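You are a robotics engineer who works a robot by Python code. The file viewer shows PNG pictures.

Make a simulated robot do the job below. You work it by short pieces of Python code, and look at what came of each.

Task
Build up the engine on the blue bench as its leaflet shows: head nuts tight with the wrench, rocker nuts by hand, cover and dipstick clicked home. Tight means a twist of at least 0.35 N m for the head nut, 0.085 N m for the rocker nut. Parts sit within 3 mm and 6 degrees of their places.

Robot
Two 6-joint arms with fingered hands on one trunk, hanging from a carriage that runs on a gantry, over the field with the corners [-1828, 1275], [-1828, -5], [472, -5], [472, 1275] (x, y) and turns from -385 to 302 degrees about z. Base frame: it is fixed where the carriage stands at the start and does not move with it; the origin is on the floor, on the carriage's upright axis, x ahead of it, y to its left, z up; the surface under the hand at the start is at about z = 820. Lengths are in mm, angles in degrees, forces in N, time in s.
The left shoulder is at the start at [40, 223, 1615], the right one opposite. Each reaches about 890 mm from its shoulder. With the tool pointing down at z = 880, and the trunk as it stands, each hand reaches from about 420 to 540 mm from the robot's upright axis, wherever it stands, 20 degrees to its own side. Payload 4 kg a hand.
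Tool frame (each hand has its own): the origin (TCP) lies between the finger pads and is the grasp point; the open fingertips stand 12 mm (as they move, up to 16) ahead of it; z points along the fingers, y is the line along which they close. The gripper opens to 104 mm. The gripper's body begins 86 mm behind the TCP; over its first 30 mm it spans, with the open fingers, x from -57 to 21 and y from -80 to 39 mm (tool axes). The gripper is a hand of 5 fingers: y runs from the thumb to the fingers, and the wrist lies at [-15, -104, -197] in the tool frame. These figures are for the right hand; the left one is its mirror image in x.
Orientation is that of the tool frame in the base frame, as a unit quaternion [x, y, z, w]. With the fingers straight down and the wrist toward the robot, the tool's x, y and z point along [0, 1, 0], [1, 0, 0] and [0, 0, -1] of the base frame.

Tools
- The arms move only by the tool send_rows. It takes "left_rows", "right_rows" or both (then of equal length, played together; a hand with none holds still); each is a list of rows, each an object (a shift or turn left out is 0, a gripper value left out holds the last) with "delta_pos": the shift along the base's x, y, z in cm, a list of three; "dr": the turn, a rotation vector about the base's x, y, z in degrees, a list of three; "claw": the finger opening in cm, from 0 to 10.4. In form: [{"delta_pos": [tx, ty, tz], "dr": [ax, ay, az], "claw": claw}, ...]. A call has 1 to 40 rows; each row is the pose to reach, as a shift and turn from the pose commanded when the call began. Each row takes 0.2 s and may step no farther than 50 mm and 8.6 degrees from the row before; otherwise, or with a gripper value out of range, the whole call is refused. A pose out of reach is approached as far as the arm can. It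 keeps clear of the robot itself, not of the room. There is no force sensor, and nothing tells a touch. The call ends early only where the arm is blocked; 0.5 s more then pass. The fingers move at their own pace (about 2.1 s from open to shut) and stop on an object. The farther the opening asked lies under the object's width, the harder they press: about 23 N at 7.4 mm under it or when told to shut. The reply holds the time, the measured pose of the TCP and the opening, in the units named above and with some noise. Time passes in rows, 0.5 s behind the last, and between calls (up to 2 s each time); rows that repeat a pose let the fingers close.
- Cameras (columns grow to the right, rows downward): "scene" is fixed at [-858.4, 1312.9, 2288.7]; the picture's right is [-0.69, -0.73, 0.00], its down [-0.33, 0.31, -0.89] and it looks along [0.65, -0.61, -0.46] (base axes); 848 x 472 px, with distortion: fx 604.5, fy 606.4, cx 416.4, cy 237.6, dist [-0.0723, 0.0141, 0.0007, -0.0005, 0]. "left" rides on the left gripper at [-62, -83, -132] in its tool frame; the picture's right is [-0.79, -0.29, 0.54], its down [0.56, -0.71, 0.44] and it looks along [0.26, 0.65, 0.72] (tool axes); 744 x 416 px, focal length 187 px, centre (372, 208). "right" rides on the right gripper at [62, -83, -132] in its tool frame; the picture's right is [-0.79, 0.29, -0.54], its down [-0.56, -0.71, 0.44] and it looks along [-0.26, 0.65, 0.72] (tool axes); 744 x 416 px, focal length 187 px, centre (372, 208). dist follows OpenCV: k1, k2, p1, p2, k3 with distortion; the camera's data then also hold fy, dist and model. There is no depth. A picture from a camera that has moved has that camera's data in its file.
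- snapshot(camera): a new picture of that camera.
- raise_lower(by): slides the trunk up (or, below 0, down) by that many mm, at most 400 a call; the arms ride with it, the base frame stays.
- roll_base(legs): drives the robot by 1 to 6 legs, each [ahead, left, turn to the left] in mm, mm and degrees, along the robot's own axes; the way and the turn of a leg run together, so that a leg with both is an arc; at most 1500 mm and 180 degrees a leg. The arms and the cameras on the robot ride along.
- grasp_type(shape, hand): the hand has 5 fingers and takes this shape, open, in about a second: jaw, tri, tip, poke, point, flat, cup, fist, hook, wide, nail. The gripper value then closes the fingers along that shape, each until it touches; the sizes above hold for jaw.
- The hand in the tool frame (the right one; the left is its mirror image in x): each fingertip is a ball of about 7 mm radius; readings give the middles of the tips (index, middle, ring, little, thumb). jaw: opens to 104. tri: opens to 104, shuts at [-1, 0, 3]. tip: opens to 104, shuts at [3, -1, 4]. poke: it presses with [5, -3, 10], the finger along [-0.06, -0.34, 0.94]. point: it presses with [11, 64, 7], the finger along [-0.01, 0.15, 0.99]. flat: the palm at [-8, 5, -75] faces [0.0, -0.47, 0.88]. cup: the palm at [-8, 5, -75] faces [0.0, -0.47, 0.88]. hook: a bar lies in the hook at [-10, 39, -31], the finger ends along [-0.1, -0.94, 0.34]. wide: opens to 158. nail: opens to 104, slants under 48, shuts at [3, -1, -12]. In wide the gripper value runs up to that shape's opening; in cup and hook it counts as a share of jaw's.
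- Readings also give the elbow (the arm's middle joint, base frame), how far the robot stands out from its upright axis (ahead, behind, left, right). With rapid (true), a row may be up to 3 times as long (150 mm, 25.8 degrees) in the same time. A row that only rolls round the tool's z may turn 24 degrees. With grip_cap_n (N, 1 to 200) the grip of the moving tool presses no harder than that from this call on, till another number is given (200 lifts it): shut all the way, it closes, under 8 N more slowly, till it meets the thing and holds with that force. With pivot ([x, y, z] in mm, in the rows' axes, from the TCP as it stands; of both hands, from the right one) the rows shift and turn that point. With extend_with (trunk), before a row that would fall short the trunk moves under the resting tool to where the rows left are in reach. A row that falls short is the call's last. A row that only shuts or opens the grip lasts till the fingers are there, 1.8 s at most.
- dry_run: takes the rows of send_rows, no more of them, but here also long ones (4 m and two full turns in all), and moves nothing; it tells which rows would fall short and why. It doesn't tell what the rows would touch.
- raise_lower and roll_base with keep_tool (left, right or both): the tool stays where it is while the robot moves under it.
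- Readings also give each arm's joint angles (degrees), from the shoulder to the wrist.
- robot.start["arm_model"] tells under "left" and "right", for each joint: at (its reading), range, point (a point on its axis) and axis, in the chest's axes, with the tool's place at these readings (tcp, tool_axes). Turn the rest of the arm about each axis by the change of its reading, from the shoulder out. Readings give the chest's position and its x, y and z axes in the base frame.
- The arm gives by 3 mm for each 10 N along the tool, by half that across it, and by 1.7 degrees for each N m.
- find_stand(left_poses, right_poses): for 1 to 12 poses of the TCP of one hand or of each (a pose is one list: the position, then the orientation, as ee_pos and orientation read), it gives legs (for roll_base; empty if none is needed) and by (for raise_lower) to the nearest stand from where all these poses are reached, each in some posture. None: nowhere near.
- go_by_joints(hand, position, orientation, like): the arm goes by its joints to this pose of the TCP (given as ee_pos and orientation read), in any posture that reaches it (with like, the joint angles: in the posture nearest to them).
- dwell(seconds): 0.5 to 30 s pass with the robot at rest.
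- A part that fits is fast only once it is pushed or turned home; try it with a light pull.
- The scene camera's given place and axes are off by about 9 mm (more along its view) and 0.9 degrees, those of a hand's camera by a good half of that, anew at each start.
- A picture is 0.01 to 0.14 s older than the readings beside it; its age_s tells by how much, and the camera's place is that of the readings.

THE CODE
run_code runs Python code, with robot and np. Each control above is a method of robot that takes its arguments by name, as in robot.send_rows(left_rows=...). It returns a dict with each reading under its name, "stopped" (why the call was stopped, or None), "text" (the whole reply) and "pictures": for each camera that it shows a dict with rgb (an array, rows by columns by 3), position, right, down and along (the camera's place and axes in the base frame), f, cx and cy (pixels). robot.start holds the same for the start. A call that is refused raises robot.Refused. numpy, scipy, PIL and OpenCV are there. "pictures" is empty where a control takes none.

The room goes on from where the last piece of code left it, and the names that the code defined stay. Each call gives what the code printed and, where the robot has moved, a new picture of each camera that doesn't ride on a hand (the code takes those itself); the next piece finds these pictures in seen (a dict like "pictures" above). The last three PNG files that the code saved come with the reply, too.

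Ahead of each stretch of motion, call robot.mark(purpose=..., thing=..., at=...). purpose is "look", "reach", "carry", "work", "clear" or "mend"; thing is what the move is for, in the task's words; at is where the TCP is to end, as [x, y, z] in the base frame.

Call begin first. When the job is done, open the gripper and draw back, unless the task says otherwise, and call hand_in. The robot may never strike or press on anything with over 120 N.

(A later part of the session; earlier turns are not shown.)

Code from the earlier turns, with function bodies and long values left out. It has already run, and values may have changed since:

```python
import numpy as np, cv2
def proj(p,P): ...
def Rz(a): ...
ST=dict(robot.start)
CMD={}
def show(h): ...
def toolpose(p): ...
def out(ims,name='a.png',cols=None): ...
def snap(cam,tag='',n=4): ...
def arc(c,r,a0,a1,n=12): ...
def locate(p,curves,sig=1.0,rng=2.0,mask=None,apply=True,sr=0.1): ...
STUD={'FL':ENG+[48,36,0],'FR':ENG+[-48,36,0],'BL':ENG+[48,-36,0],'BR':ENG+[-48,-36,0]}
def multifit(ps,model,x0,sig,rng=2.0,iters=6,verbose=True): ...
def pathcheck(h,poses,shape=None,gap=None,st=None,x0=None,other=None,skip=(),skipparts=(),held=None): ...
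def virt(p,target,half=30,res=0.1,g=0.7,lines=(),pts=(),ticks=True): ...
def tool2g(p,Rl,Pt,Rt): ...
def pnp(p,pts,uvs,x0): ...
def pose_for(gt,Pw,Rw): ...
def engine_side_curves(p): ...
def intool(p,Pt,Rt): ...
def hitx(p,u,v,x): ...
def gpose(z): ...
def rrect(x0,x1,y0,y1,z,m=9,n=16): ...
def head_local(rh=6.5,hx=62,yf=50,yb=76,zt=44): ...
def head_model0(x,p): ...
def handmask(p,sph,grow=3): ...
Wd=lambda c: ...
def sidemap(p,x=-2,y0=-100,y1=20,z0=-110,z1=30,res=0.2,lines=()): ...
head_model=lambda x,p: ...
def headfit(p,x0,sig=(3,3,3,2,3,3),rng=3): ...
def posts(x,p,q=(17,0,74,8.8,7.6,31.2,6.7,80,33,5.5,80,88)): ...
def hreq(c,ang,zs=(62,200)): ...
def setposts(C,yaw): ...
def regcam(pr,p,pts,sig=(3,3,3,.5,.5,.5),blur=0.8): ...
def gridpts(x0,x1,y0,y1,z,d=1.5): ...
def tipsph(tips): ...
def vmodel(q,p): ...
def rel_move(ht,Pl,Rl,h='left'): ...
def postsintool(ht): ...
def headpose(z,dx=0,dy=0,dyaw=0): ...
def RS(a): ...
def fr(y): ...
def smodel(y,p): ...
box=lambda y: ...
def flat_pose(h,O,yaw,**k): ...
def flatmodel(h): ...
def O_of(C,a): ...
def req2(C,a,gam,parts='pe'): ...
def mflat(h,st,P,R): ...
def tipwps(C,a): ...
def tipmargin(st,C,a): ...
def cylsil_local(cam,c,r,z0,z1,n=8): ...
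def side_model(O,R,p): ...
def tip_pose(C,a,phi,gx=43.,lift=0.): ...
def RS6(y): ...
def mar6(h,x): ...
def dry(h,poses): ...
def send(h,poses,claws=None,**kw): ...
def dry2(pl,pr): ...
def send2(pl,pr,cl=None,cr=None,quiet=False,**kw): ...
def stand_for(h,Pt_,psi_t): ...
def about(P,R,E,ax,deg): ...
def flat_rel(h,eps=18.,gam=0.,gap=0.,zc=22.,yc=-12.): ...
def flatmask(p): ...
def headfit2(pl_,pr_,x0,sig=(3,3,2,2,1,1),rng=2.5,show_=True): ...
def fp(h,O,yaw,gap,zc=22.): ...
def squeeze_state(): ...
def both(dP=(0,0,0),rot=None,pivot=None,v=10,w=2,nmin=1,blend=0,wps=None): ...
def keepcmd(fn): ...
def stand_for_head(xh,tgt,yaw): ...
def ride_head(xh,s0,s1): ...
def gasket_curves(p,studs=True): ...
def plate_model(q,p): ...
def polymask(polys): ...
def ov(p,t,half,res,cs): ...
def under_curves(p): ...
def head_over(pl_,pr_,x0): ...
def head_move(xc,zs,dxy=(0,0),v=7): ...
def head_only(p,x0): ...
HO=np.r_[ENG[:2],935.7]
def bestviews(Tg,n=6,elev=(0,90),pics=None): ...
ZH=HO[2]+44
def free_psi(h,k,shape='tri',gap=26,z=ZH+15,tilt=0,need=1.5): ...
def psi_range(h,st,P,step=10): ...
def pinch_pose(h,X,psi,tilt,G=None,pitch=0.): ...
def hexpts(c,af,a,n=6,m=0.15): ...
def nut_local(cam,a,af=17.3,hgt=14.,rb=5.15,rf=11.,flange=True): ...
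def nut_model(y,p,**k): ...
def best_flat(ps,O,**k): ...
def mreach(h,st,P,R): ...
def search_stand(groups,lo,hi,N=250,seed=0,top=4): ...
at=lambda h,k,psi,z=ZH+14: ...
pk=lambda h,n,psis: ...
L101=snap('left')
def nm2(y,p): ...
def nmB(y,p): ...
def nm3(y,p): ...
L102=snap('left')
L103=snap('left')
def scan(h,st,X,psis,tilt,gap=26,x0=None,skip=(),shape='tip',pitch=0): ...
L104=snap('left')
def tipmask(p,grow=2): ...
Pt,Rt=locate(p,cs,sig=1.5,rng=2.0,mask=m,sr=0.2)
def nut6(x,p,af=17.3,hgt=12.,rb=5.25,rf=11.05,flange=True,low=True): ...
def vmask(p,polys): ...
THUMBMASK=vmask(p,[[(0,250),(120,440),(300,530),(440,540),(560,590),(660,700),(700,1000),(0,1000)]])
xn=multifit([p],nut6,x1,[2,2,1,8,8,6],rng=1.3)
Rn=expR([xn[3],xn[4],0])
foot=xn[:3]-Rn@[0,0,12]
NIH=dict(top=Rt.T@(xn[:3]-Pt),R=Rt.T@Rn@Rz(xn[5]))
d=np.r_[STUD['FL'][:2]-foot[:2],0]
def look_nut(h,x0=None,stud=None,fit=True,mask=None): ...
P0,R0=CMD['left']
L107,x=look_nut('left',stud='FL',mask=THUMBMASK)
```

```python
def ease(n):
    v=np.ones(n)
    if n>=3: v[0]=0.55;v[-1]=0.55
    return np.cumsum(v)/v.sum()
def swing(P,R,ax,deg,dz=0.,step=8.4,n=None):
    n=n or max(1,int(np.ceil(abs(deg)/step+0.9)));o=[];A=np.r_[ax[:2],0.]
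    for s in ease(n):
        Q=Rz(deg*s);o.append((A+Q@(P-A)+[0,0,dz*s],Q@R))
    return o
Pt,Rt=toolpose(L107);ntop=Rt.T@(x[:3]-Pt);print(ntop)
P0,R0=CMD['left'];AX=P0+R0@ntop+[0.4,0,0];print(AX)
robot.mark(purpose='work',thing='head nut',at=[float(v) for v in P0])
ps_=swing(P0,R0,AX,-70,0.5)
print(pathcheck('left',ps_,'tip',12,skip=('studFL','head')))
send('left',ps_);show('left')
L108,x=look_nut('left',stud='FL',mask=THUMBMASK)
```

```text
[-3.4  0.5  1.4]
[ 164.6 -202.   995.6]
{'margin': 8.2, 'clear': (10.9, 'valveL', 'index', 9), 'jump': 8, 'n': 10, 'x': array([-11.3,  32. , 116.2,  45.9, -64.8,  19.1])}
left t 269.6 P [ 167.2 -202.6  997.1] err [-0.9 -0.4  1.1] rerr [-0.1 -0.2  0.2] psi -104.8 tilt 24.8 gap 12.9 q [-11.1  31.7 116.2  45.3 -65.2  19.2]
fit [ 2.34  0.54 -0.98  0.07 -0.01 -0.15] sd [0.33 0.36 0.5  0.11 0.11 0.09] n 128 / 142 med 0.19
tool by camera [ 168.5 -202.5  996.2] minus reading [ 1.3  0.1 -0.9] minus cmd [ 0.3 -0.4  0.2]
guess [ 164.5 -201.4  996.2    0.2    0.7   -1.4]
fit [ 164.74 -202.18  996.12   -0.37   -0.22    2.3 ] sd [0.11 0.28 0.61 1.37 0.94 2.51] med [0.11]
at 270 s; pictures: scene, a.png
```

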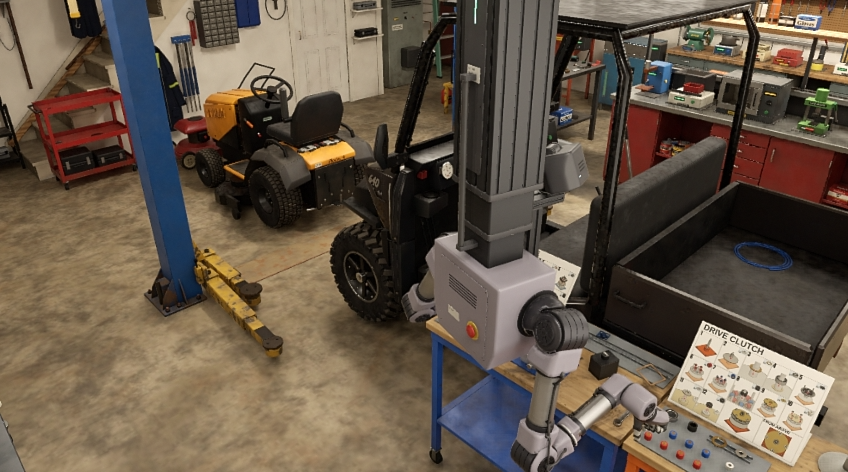

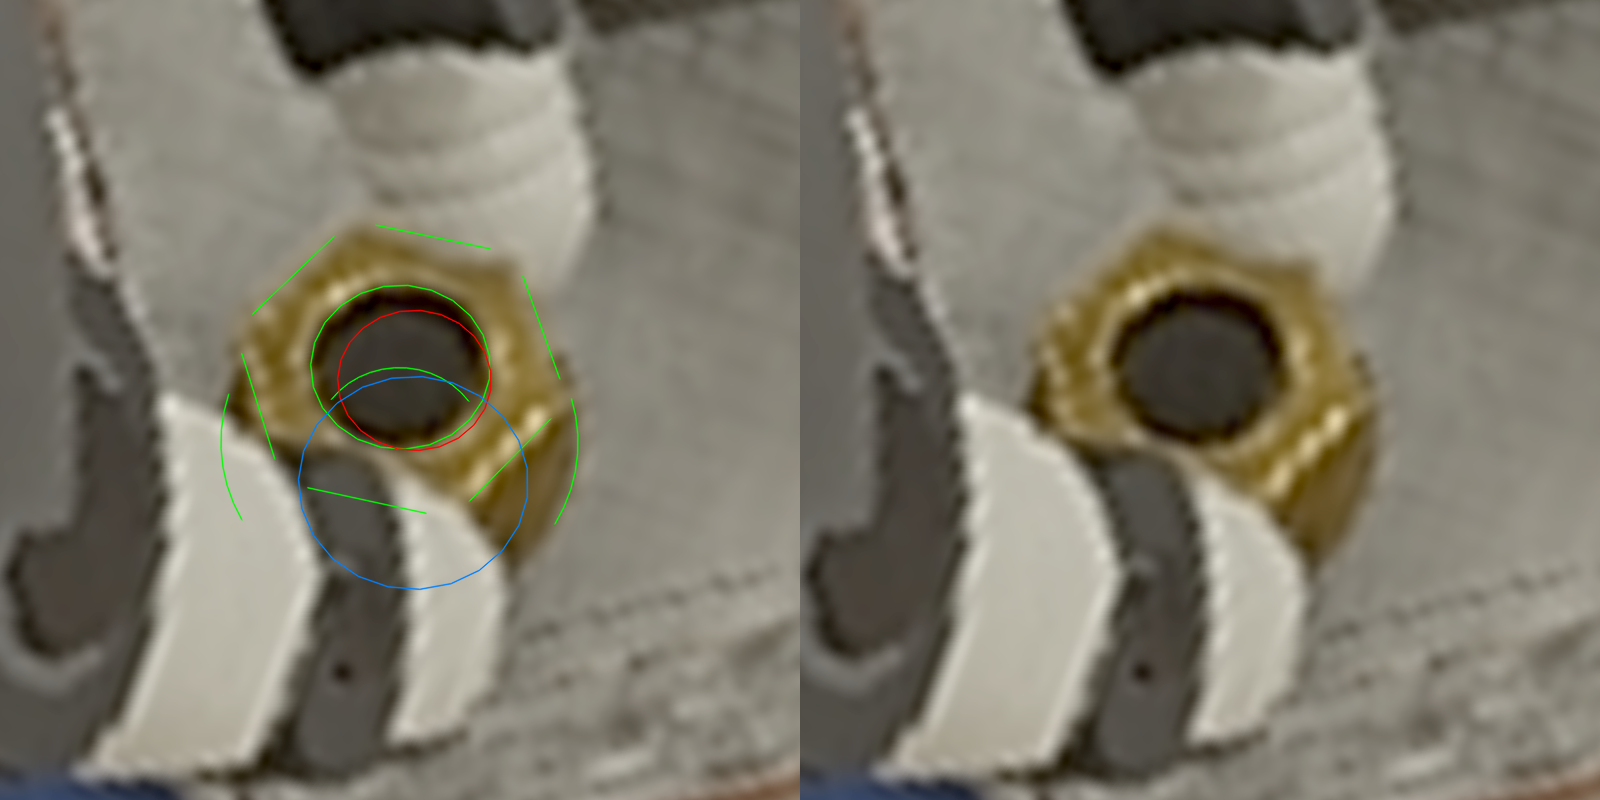

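```python
P0,R0=CMD['left']
P1=P0+[0,0,0.8]
ps_=[(P1,R0)]+swing(P1,R0,AX,60)
send('left',[(P0,R0)]+ps_[1:],[25]*len(ps_));show('left')
L109,x=look_nut('left',x0=x,stud='FL',mask=THUMBMASK)
Pt,Rt=toolpose(L109);print(L109['tips'][[0,4]]@Rt.T+Pt)
```

```text
left t 272.9 P [ 166.4 -198.5  997.2] err [-0.1  0.5  0.4] rerr [-0.2  0.1 -0. ] psi -45.1 tilt 25.2 gap 24.7 q [-14.1  -0.3 119.3 -17.  -70.   67.8]
fit [ 0.84  1.01 -0.69  0.01  0.   -0.19] sd [0.24 0.34 0.33 0.12 0.06 0.07] n 172 / 185 med 0.23
tool by camera [ 166.7 -198.1  996.9] minus reading [ 0.3  0.4 -0.3] minus cmd [0.1 0.9 0.1]
guess [ 164.7 -202.2  996.1   -0.4   -0.2    2.3]
fit [ 165.32 -201.89  996.05    0.48    0.01    6.07] sd [0.21 0.22 0.61 1.25 0.94 2.29] med [0.12]
[[ 173.1 -216.9  994.7]
 [ 152.  -184.1  996.3]]
at 273 s; pictures: scene, a.png
```

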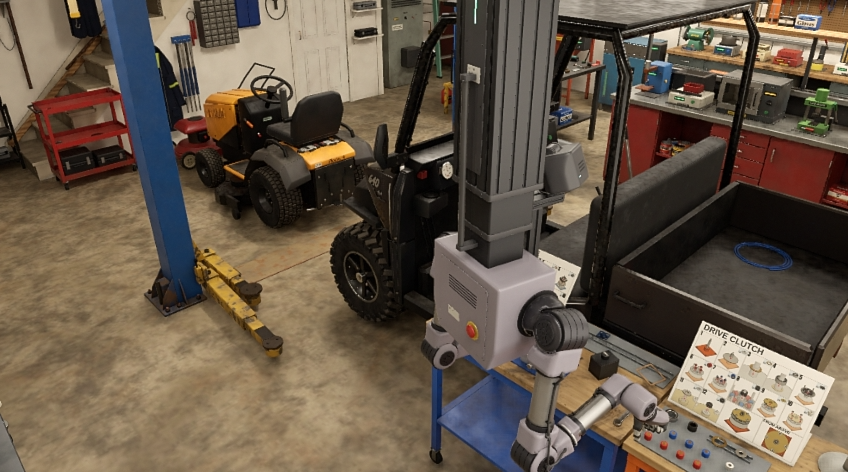

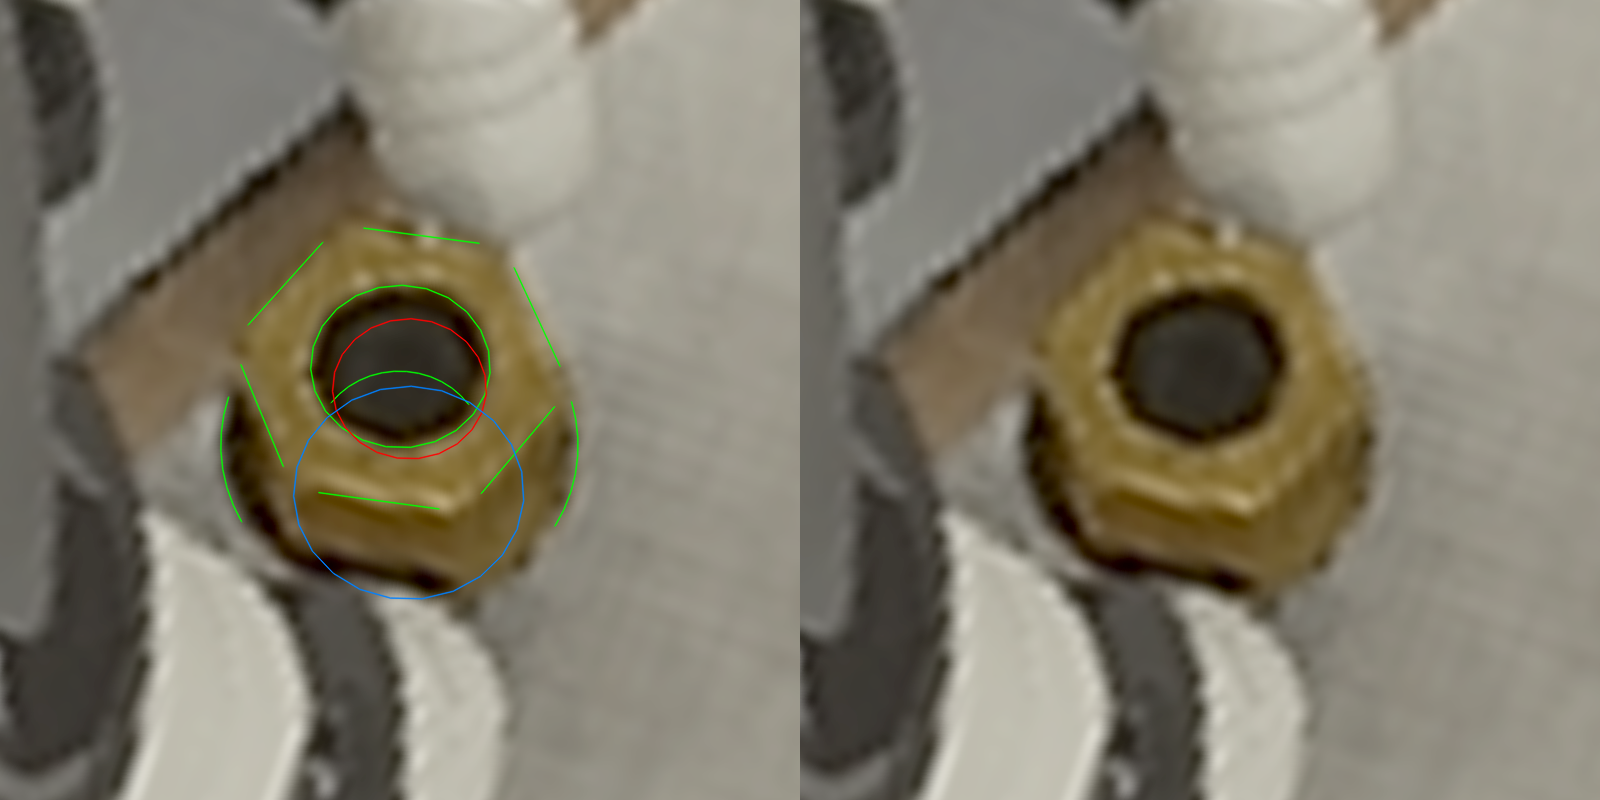

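```python
def nutv(x,p): return nut6([x[0],x[1],x[2],0,0,x[3]],p,low=False)
xx=multifit([L108,L109],nutv,[164.5,-201.6,997,4],[2,2,3,5],rng=1.3)
for q in (L107,L108,L109):
    Pt,Rt=toolpose(q);print(Rt.T@(xx[:3]-Pt),(q['tips'][[0,4]]@Rt.T+Pt).mean(0)-xx[:3])
L109['mask']=None
multifit([L109],nutv,[164.5,-201.6,997,4],[3,3,5,5],rng=1.3)
# stud heights
for q in (L104,L108):
    q['mask']=tipmask(q)
def studm(x,p):
    cs=[]
    for k in('FR','BR','BL'):
        cs+=[(arc(np.r_[STUD[k][:2]+x[1:3],x[0]],x[3],0,360,20),0)]
    return cs
xs=multifit([L104,L108,L109],studm,[996,0,0,4.3],[3,1,1,0.5],rng=1.3)
out([ov(q,np.r_[STUD[k][:2],990],16,0.1,studm(xs,q)) for q in (L104,L108) for k in('FR','BR','BL')],'a.png',3)
```

```text
fit [ 164.95 -201.55  997.38    4.95] sd [0.06 0.1  0.23 1.77] med [0.17 0.15]
[-3.8  0.2  1.1] [-2.1 -0.  -1.8]
[-3.8 -0.1  0.4] [-1.   1.8 -2.5]
[-3.6  1.3  1. ] [-2.4  1.  -1.8]
fit [ 165.4  -201.95  995.84    4.96] sd [0.29 0.29 0.88 1.71] med [0.14]
fit [995.58   0.79   0.21   4.47] sd [0.13 0.05 0.08 0.03] med [0.12 0.16 0.14]
at 273 s; pictures: a.png
```

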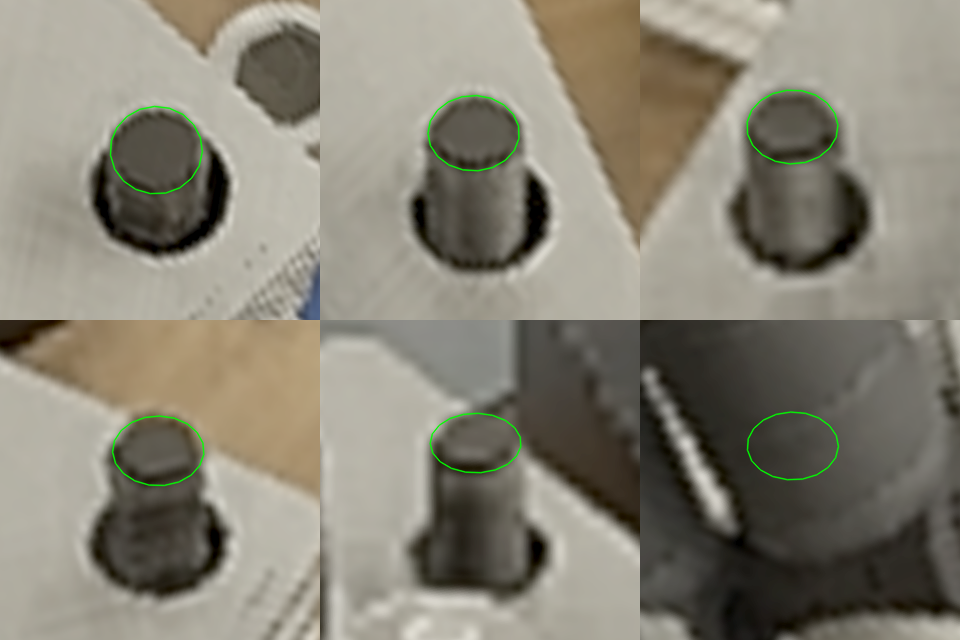

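```python
def cycles(h,ax,n,dz,opening=25,deg=60,dz0=0.,last_back=True,cap=None,first_closed=False,nrow=8):
    P,R=CMD[h];ps=[];cl=[]
    if dz0: P=P+[0,0,dz0];ps.append((P,R));cl.append(None)
    for i in range(n):
        if not(first_closed and i==0): ps.append((P,R));cl.append(0)
        s=swing(P,R,ax,-deg,dz,n=nrow);ps+=s;cl+=[0]*len(s);P,R=s[-1]
        if i<n-1 or last_back:
            ps.append((P,R));cl.append(opening)
            s=swing(P,R,ax,deg,0,n=nrow);ps+=s;cl+=[opening]*len(s);P,R=s[-1]
    assert len(ps)<=40
    send(h,ps,cl,**({} if cap is None else dict(grip_cap_n=cap)));show(h)
AXW=np.array([164.9,-201.4])
def nutz(h,axw,z0,a0,fig=True):
    p=snap(h);m=tipmask(p)
    Pt,Rt=locate(p,head_model(np.r_[HO,0,0,0],p),sig=1.5,rng=2.0,mask=m,sr=0.15)
    p['mask']=None
    x=multifit([p],nutv,[axw[0],axw[1],z0,a0],[0.25,0.25,3,8],rng=1.3)
    print('tips-nut',(p['tips'][[0,4]]@Rt.T+Pt).mean(0)-x[:3],'top in tool',Rt.T@(x[:3]-Pt))
    if fig: out([virt(p,x[:3]-[0,0,5],half=24,res=0.06,lines=[q for q,_ in nutv(x,p)]),virt(p,x[:3]-[0,0,5],half=24,res=0.06)],'a.png')
    return p,x
print(multifit([L109],nutv,[164.9,-201.4,997,5],[0.25,0.25,3,8],rng=1.3))
cycles('left',AX,2,-0.55,dz0=-0.9)
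L110,x=nutz('left',AXW,996,5)
```

```text
fit [ 165.02 -201.57  997.05    5.47] sd [0.16 0.16 0.49 1.78] med [0.13]
[ 165.  -201.6  997.1    5.5]
left t 284.0 P [ 168.1 -199.2  994.5] err [ 1.6 -0.2 -0.3] rerr [ 0.3  0.  -0.2] psi -45.1 tilt 24.9 gap 26.4 q [-14.    0.  118.8 -16.8 -70.2  67.8]
fit [ 1.    1.41 -1.5   0.02  0.12 -0.16] sd [0.24 0.33 0.32 0.12 0.06 0.07] n 162 / 185 med 0.29
tool by camera [ 167.4 -198.5  994. ] minus reading [-0.7  0.7 -0.5] minus cmd [ 0.9  0.6 -0.9]
fit [ 165.   -201.56  996.72    8.54] sd [0.16 0.15 0.49 1.74] med [0.13]
tips-nut [-2.   0.8 -4.2] top in tool [-4.7  0.3 -0.9]
at 284 s; pictures: scene, a.png
```

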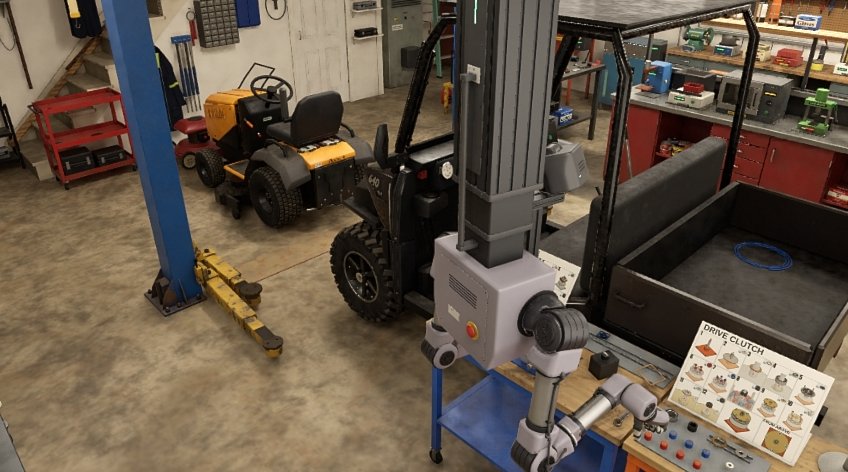

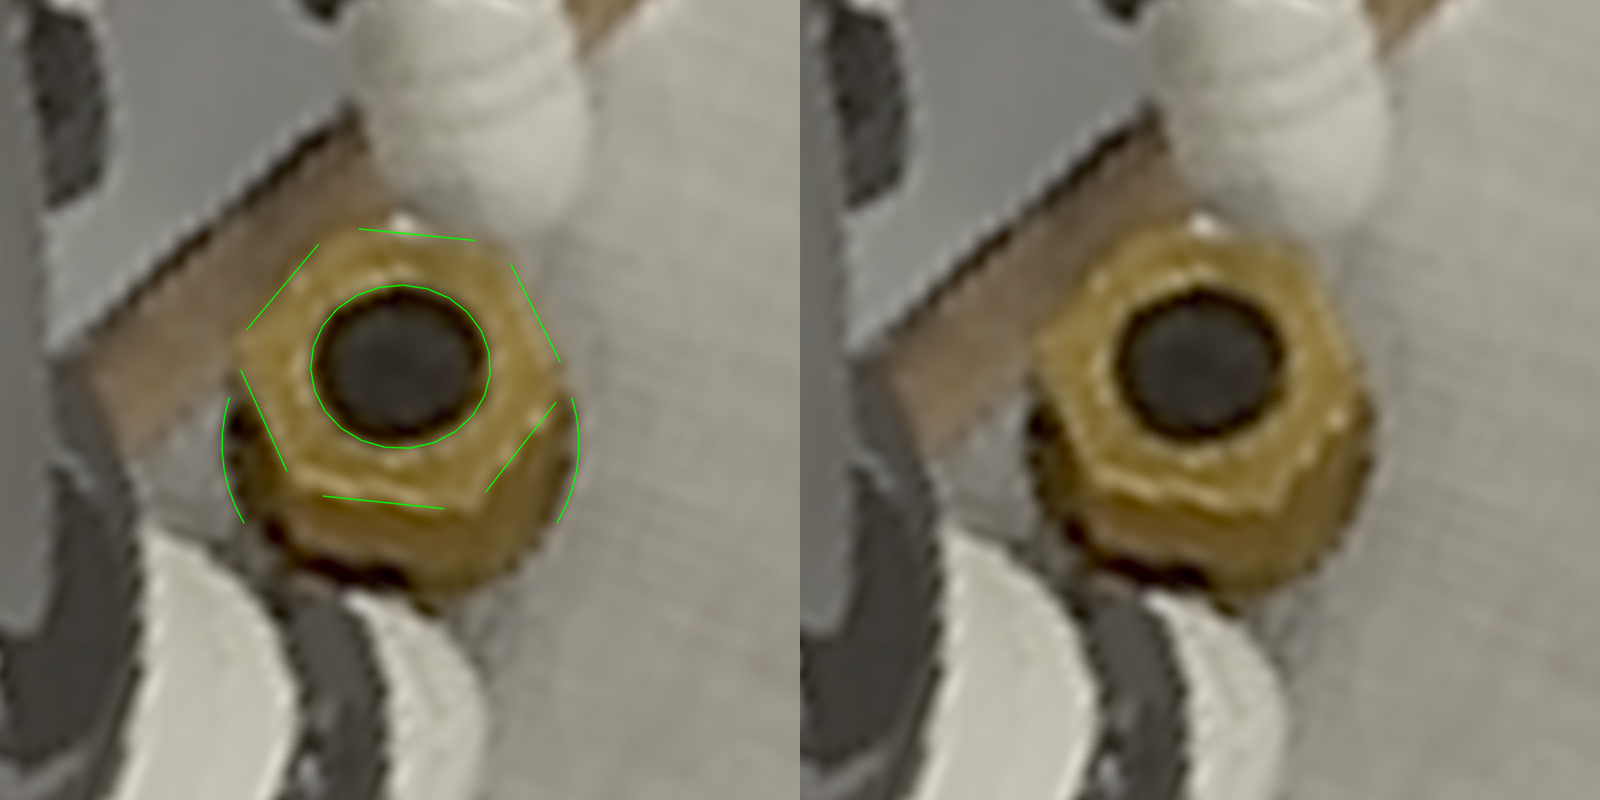

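```python
P,R=CMD['left'];P=P+[0,0,1.0]
s=swing(P,R,AX,-30,-0.2,n=5)
send('left',[(P,R),(P,R)]+s,[25,0]+[0]*5);show('left')
NIH['top']=np.array([-3.8,0.2,1.0])
L111,x=look_nut('left',x0=np.r_[164.9,-201.4,996.6,0,0,-22],stud='FL',mask=THUMBMASK)
```

```text
left t 286.7 P [ 168.1 -200.7  994. ] err [ 0.3 -0.3 -1.6] rerr [ 0.3 -0.1 -0.2] psi -75.2 tilt 24.9 gap 13.5 q [-15.5  18.1 121.   14.4 -65.8  46.8]
fit [ 1.03  0.85  0.18  0.01  0.11 -0.14] sd [0.29 0.32 0.4  0.11 0.08 0.08] n 152 / 172 med 0.2
tool by camera [ 168.1 -200.3  995. ] minus reading [0.  0.4 1. ] minus cmd [ 0.3  0.1 -0.7]
guess [ 164.9 -201.4  996.6    0.     0.   -22. ]
fit [ 164.85 -201.58  996.46    0.66   -0.16  -24.82] sd [0.11 0.28 0.61 1.46 0.75 2.51] med [0.12]
at 287 s; pictures: scene, a.png
```

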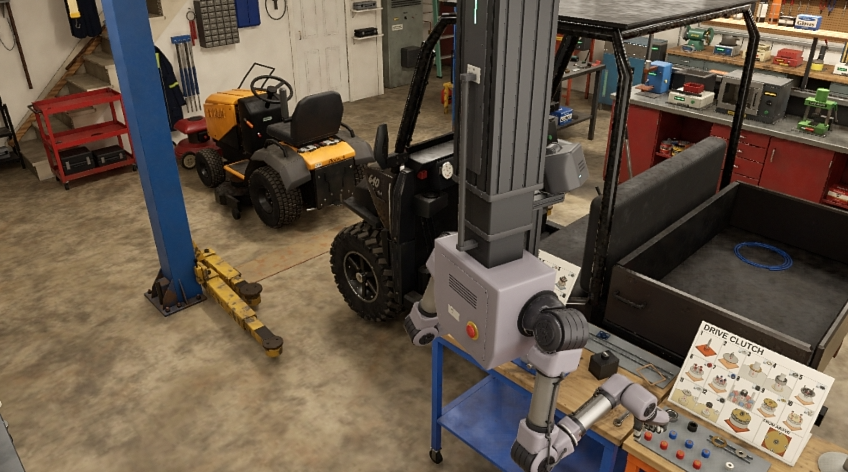

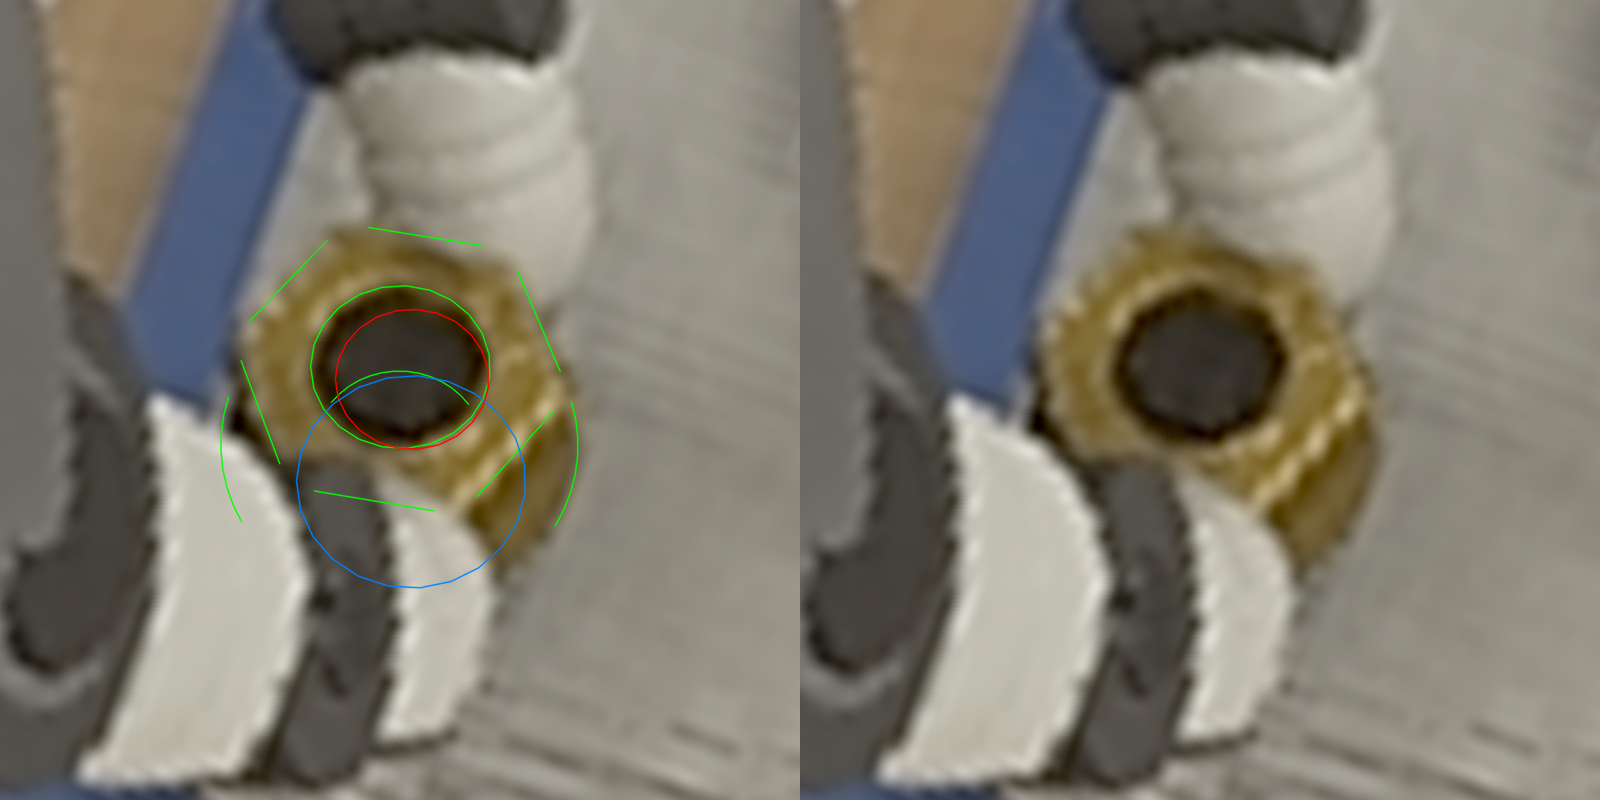

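```python
P,R=CMD['left']
s=swing(P,R,AX,-30,0.0,n=5);Pe,Re=s[-1]
send('left',s+[(Pe+[0,0,1.5],Re),(Pe+[0,0,2.5],Re)]);show('left')
L112=snap('left');p=L112;Pt,Rt=locate(p,head_model(np.r_[HO,0,0,0],p),sig=1.5,rng=2.0,mask=tipmask(p),sr=0.15)
p['mask']=THUMBMASK
for q in (L108,L112):
    x=multifit([q],nutv,[164.9,-201.2,997,4],[0.2,0.2,3,8],rng=1.3)
out([virt(q,np.r_[164.9,-201.2,992],half=24,res=0.06,lines=[arc([164.9,-201.2,997],5.25,0,360,30)]) for q in (L108,L112)],'a.png')
```

```text
left t 288.5 P [ 167.8 -201.8  998. ] err [-0.3  0.4 -0.1] rerr [-0.1  0.   0.3] psi -104.7 tilt 25.0 gap 13.2 q [-11.3  31.9 116.3  45.4 -64.9  19.4]
fit [ 2.48  1.12  0.25  0.07  0.01 -0.1 ] sd [0.32 0.37 0.5  0.11 0.11 0.09] n 126 / 142 med 0.2
tool by camera [ 168.6 -202.2  995.9] minus reading [ 0.8 -0.4 -2.1] minus cmd [ 0.4 -0.  -2.3]
fit [ 164.9 -201.2  997.     4. ] sd [0.2 0.2 3.  8. ] med [-1]
fit [ 165.02 -201.33  997.1     8.01] sd [0.08 0.18 0.45 2.41] med [0.14]
at 288 s; pictures: scene, a.png
```

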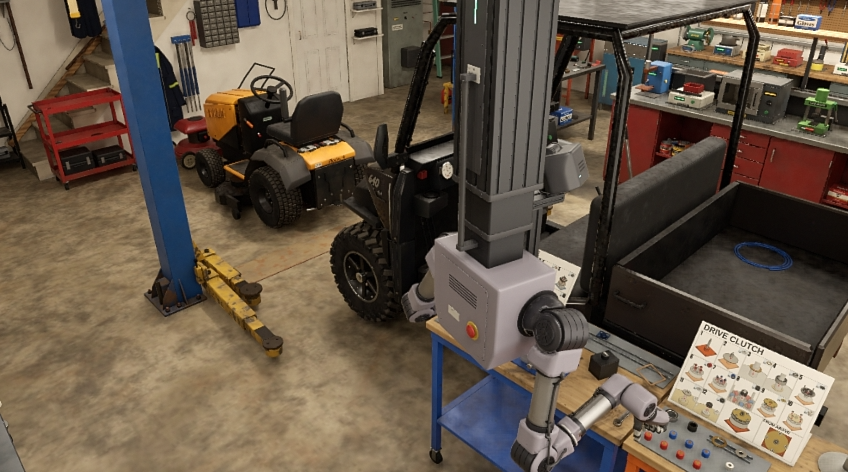

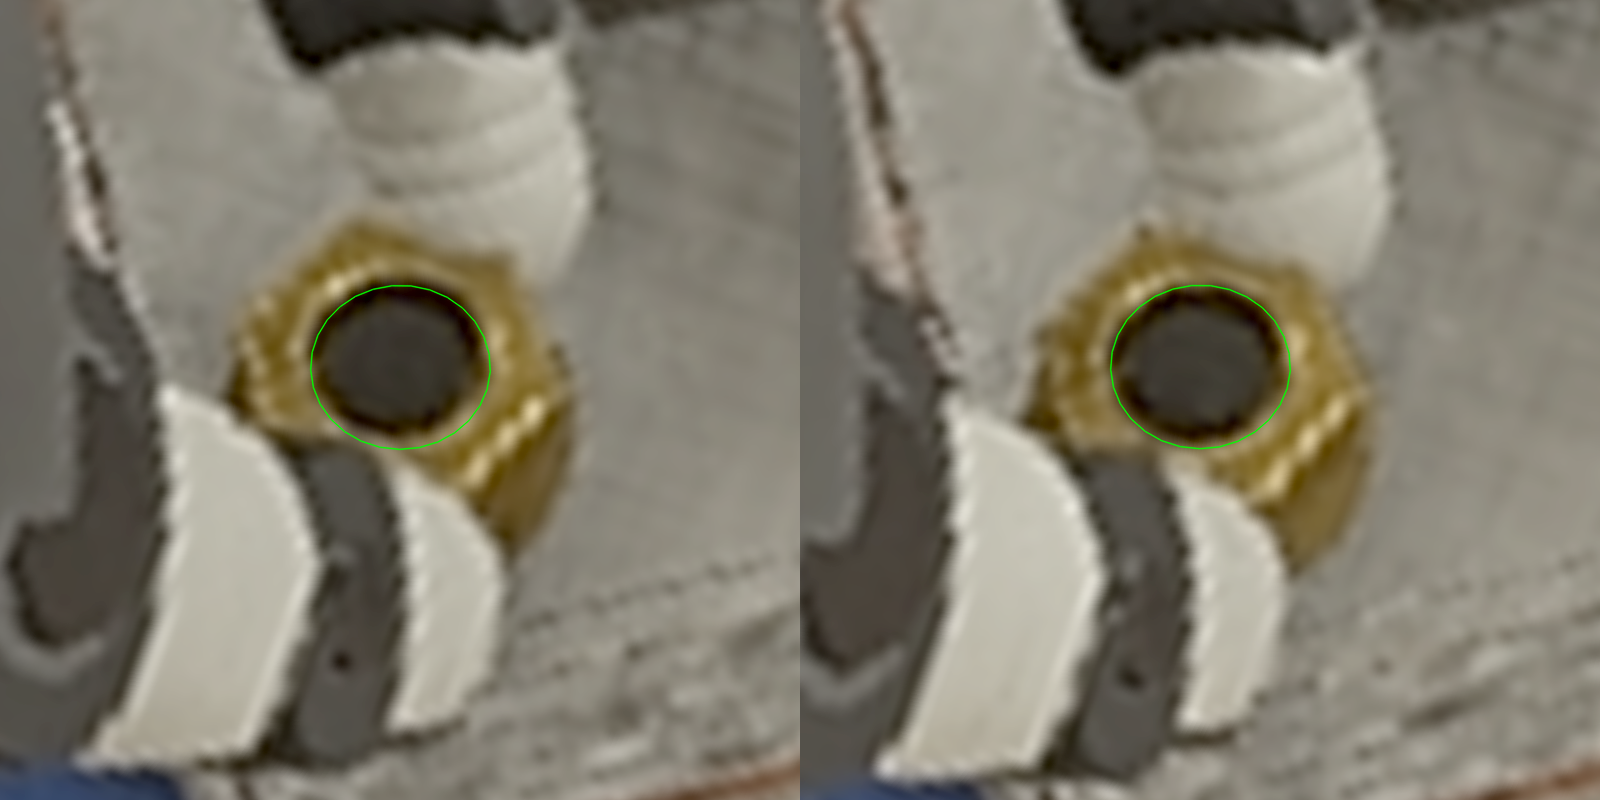

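```python
def twiddle(P,R,psi,n,D=35.,rho=13.5,rout=18.5,aL=48,aR=48,dz=0.,lead=15,step=24):
    """hand poses that roll the nut clockwise: index along its far side, thumb back along its near side.
    P,R: pose with the open pinch centred on the nut; aL, aR: arcs on the +v and -v side (v = u turned +90)"""
    u=np.array([np.cos(np.radians(psi)),np.sin(np.radians(psi)),0]);v=np.array([-u[1],u[0],0])
    def half(a0,a1):
        k=int(np.ceil((a0+a1)/step));pts=[(rout,a0+lead)]+[(rho,a) for a in np.linspace(a0,-a1,k+1)]+[(rout,-a1-lead)]
        return [r*np.cos(np.radians(a))*u+r*np.sin(np.radians(a))*v-D/2*u for r,a in pts]
    A=half(aL,aR);Bq=[-d for d in half(aR,aL)]
    cyc=A+[(A[-1]+Bq[0])/2]+Bq+[(Bq[-1]+A[0])/2]
    ds=[cyc[-1]*0.6]+cyc*n
    ds[-1]=ds[-1]*0.6;ds.append(0*u)
    return [(P+d+[0,0,dz*i/(len(ds)-1)],R) for i,d in enumerate(ds)]
P,R=CMD['left'];Pb,Rb=swing(P-[0,0,2.7],R,AX,43)[-1]
for a in (40,48,60):
    tw=twiddle(Pb,Rb,-75,2,aL=a,aR=a,dz=-2)
    print(a,pathcheck('left',tw,'tip',22,skip=('studFL','head')))
tw=twiddle(Pb,Rb,-75,1,aL=48,aR=48)
print(np.array([p_-Pb for p_,_ in tw])[:,:2].round(1).tolist())
# tip positions against the opening
for q in (L103,L111,L112,L102,L109,L110,L101): print(q['tips'][[0,4]].tolist(),q['tips'][[0,4]].mean(0),np.linalg.norm(q['tips'][0]-q['tips'][4]).round(1))
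```

```text
40 {'margin': 16.9, 'clear': (5.4, 'plat', 'indextip', 24), 'jump': 44, 'n': 34, 'x': array([-15.7,   9.9, 120.7,   0.4, -67. ,  56.1])}
48 {'margin': 16.3, 'clear': (4.3, 'plat', 'indextip', 24), 'jump': 44, 'n': 34, 'x': array([-15.7,   9.9, 120.7,   0.4, -67. ,  56.1])}
60 {'margin': 15.5, 'clear': (3.2, 'plat', 'indextip', 27), 'jump': 43, 'n': 38, 'x': array([-15.7,   9.9, 120.7,   0.4, -67. ,  56.1])}
[[9.6, 2.6], [13.6, 13.1], [7.5, 10.8], [4.0, 6.4], [-1.0, 3.9], [-6.6, 3.6], [-11.9, 5.6], [-18.3, 4.5], [-15.9, -4.3], [-13.6, -13.1], [-7.5, -10.8], [-4.0, -6.4], [1.0, -3.9], [6.6, -3.6], [11.9, -5.6], [18.3, -4.5], [9.6, 2.6], [0.0, 0.0]]
[[-6.8, 12.0, 4.0], [-0.3, -13.3, 3.4]] [-3.5 -0.7  3.7] 26.1
[[-7.3, 12.5, 4.3], [1.2, -14.0, 2.4]] [-3.  -0.8  3.3] 27.9
[[-7.3, 12.5, 4.3], [1.2, -14.0, 2.4]] [-3.  -0.8  3.3] 27.9
[[-7.5, 17.3, 3.8], [-0.9, -20.1, 3.0]] [-4.2 -1.4  3.4] 38.0
[[-7.4, 18.2, 3.9], [0.1, -20.1, 2.7]] [-3.7 -1.   3.3] 39.0
[[-6.9, 19.2, 3.7], [-0.5, -21.7, 3.2]] [-3.7 -1.2  3.5] 41.4
[[-7.6, 21.3, 4.1], [0.6, -23.6, 2.4]] [-3.5 -1.2  3.2] 45.7
at 288 s; pictures: none, as the robot has not moved
```

```python
P,R=CMD['left'];P=P-[0,0,1.5]
s=swing(P,R,AX,48,n=7);Pb,Rb=s[-1]
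send('left',[(P,R),(P,R)]+s,[None,22]+[22]*7)
tw=twiddle(Pb,Rb,-70,2,aL=48,aR=48,dz=-2)
send('left',tw);show('left')
L113,x=nutz('left',AXW,995,best_flat([snap('left')],np.r_[AXW,983],hgt=12))
```

```text
left t 298.9 P [ 167.  -199.9  995.1] err [-0.1 -0.4  0.5] rerr [-0.1  0.1 -0.1] psi -57.1 tilt 25.1 gap 21.4 q [-15.3   6.8 120.4  -4.9 -67.9  59.4]
fit [ 1.42  1.61 -0.12  0.07 -0.02 -0.03] sd [0.26 0.32 0.35 0.11 0.07 0.07] n 156 / 183 med 0.2
tool by camera [ 167.4 -199.1  994.2] minus reading [ 0.4  0.8 -0.9] minus cmd [ 0.3  0.4 -0.5]
fit [ 165.   -201.51  996.41   35.79] sd [0.13 0.18 0.5  2.65] med [0.18]
tips-nut [-2.4  1.  -4.3] top in tool [-3.9  0.6 -0.7]
at 299 s; pictures: scene, a.png
```

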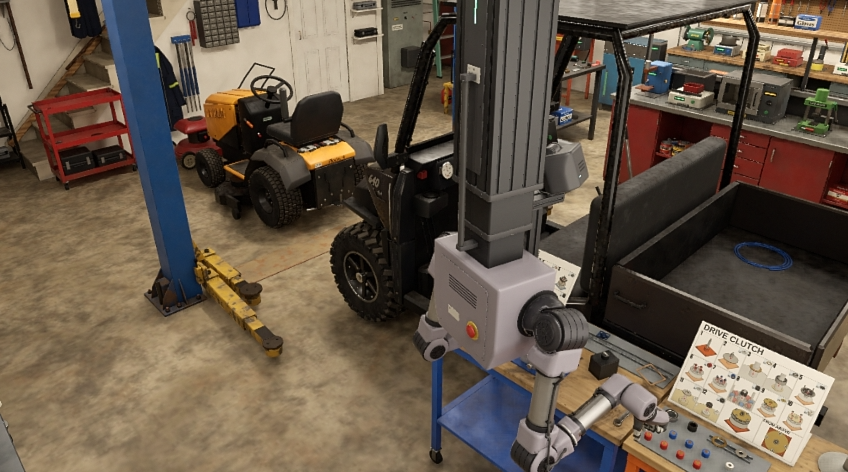

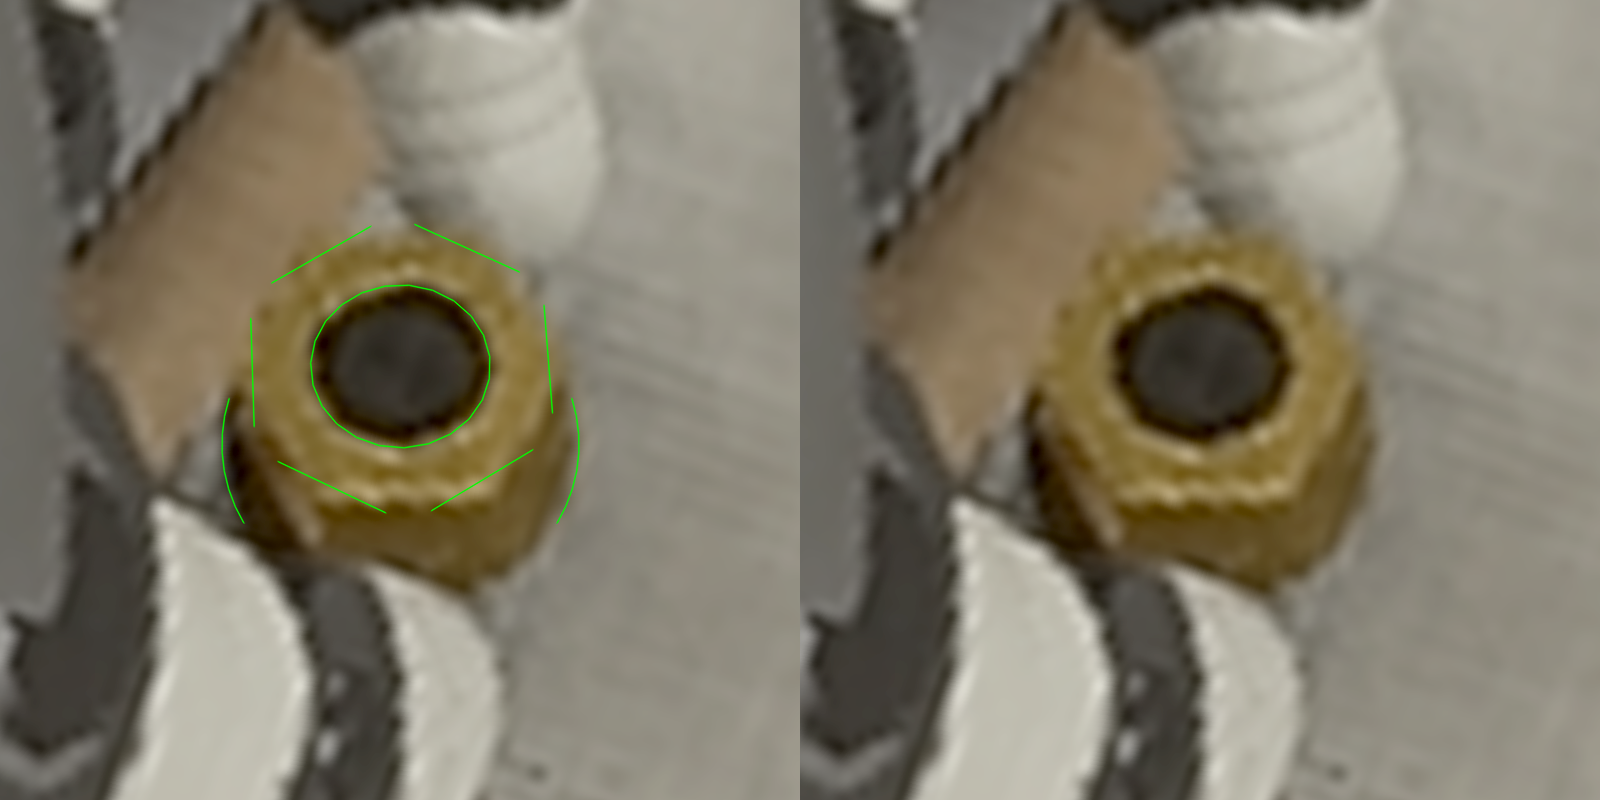

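```python
def hexangle(p,c,af=17.3,mask=None):
    """direction of a flat's normal (mod 60) from the colour outline and top edges"""
    best=[]
    g=cv2.GaussianBlur(p['rgb'].astype(np.float32),(0,0),0.5)
    for a in np.arange(0,60,2.):
        s=0
        for e in hexpts(c,af,a,n=8,m=0.03):
            n_=e.mean(0)-c;n_/=np.linalg.norm(n_)
            u1=proj(p,e+n_*0.7).astype(np.float32);u0=proj(p,e-n_*0.7).astype(np.float32)
            d=cv2.remap(g,u1[None,:,0],u1[None,:,1],cv2.INTER_LINEAR)[0]-cv2.remap(g,u0[None,:,0],u0[None,:,1],cv2.INTER_LINEAR)[0]
            w=np.ones(len(d)) if mask is None else mask[u1[:,1].astype(int),u1[:,0].astype(int)]>0
            s+=np.linalg.norm((d*w[:,None]).mean(0))
        best.append((s,a))
    return max(best)[1]
print([hexangle(q,np.r_[165,-201.5,996.6]) for q in (L109,L110,L111,L112,L113)])
print(multifit([L113],nutv,[164.9,-201.4,996.5,4],[0.25,0.25,3,8],rng=1.3))
Pc,Rc=CMD['left'];Pc=Pc+[0,0,1.3]
def tipat(Pc,psi,r,a,D=35.,which=1):
    u=np.array([np.cos(np.radians(psi)),np.sin(np.radians(psi)),0]);v=np.array([-u[1],u[0],0])
    return Pc+which*(r*np.cos(np.radians(a))*u+r*np.sin(np.radians(a))*v-D/2*u)
ps_=[(tipat(Pc,-70,r,a),Rc) for r,a in [(19,25),(18.5,50),(17,52),(12,40),(11.5,18)]]
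send('left',ps_);show('left');print(ST['left_fingertips'][0],ST['left_fingertips'][4])
L114=snap('left');p=L114;Pt,Rt=locate(p,head_model(np.r_[HO,0,0,0],p),sig=1.5,rng=2.0,mask=tipmask(p),sr=0.15)
a=hexangle(p,np.r_[165,-201.5,996.5]);print(a)
out([virt(p,[165,-201.5,992],half=24,res=0.06,lines=[q for q,_ in nutv([165,-201.5,996.5,a],p)]),virt(p,[165,-201.5,992],half=24,res=0.06)],'a.png')
```

```text
[np.float64(2.0), np.float64(4.0), np.float64(36.0), np.float64(4.0), np.float64(6.0)]
fit [ 165.   -201.48  996.69    4.19] sd [0.13 0.18 0.49 1.92] med [0.13]
[ 165.  -201.5  996.7    4.2]
left t 300.4 P [ 168.5 -194.4  996.5] err [ 0.3 -2.3  0.6] rerr [-0.1  0.1 -0.1] psi -57.1 tilt 25.1 gap 24.0 q [-16.6   7.  121.7  -4.9 -67.9  59.7]
[-7.4, 18.9, 5.4] [0.2, -18.8, 3.2]
fit [-0.04  1.73  0.03  0.07  0.01 -0.02] sd [0.27 0.31 0.36 0.11 0.07 0.07] n 162 / 185 med 0.2
tool by camera [ 169.8 -192.   995.5] minus reading [ 1.3  2.4 -1. ] minus cmd [ 1.5  0.1 -0.4]
2.0
at 300 s; pictures: scene, a.png
```

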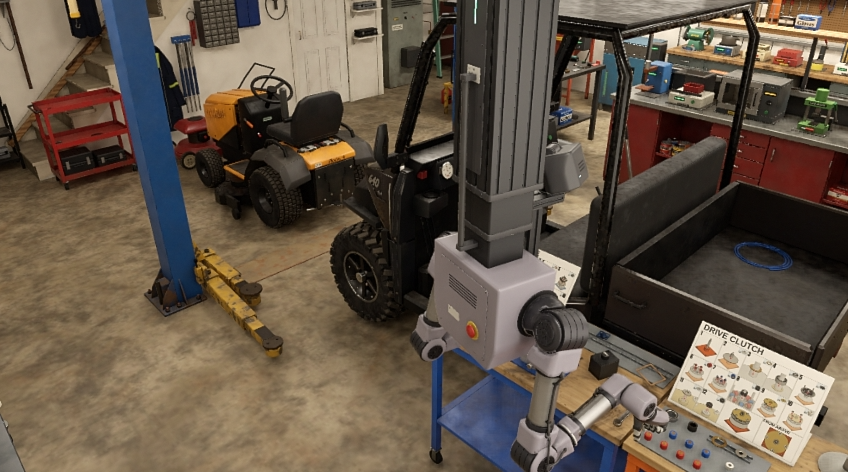

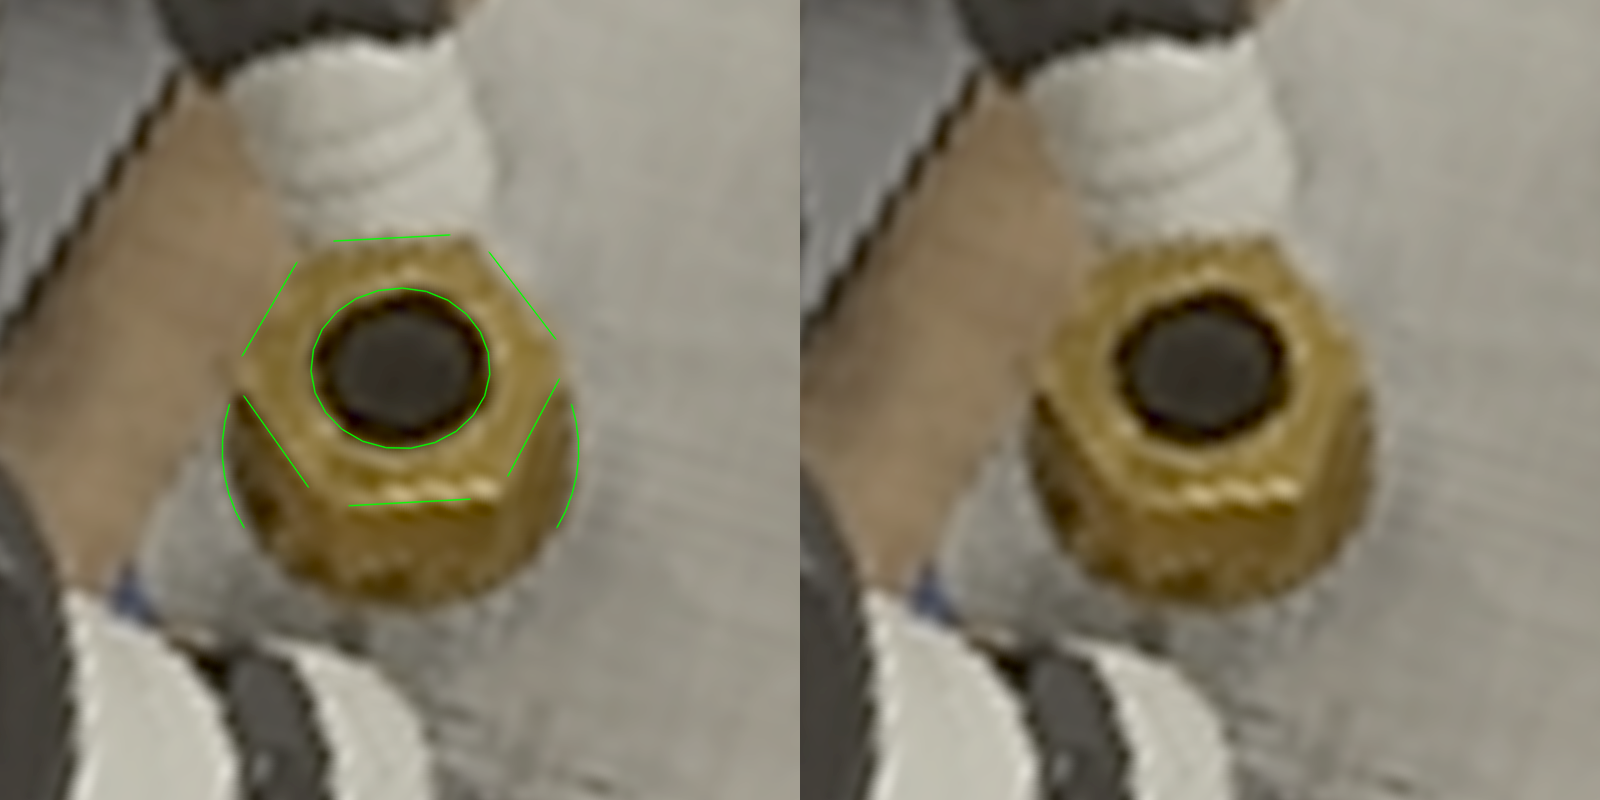

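```python
ps_=[(tipat(Pc,-70,r,a),Rc) for r,a in [(11.5,4),(11.5,-10)]]
send('left',ps_);show('left');print(ST['left_fingertips'][0],ST['left_fingertips'][4])
L115=snap('left');p=L115;Pt,Rt=locate(p,head_model(np.r_[HO,0,0,0],p),sig=1.5,rng=2.0,mask=tipmask(p),sr=0.15)
a=hexangle(p,np.r_[165,-201.5,996.5]);print(a)
out([virt(p,[165,-201.5,992],half=24,res=0.06,lines=[q for q,_ in nutv([165,-201.5,996.5,a],p)]),virt(p,[165,-201.5,992],half=24,res=0.06)],'a.png')
```

```text
left t 301.2 P [ 163.6 -196.2  995.5] err [ 0.5 -1.8 -0.4] rerr [-0.1  0.1 -0.1] psi -57.1 tilt 25.1 gap 22.4 q [-15.7   5.7 121.2  -5.7 -68.1  58.9]
[-8.3, 18.3, 5.7] [0.2, -18.8, 3.2]
fit [ 1.11  2.35 -0.61 -0.01 -0.03 -0.07] sd [0.28 0.32 0.37 0.11 0.07 0.07] n 161 / 183 med 0.23
tool by camera [ 164.5 -195.4  995.3] minus reading [ 0.9  0.8 -0.2] minus cmd [ 1.4 -1.1 -0.6]
50.0
at 301 s; pictures: scene, a.png
```

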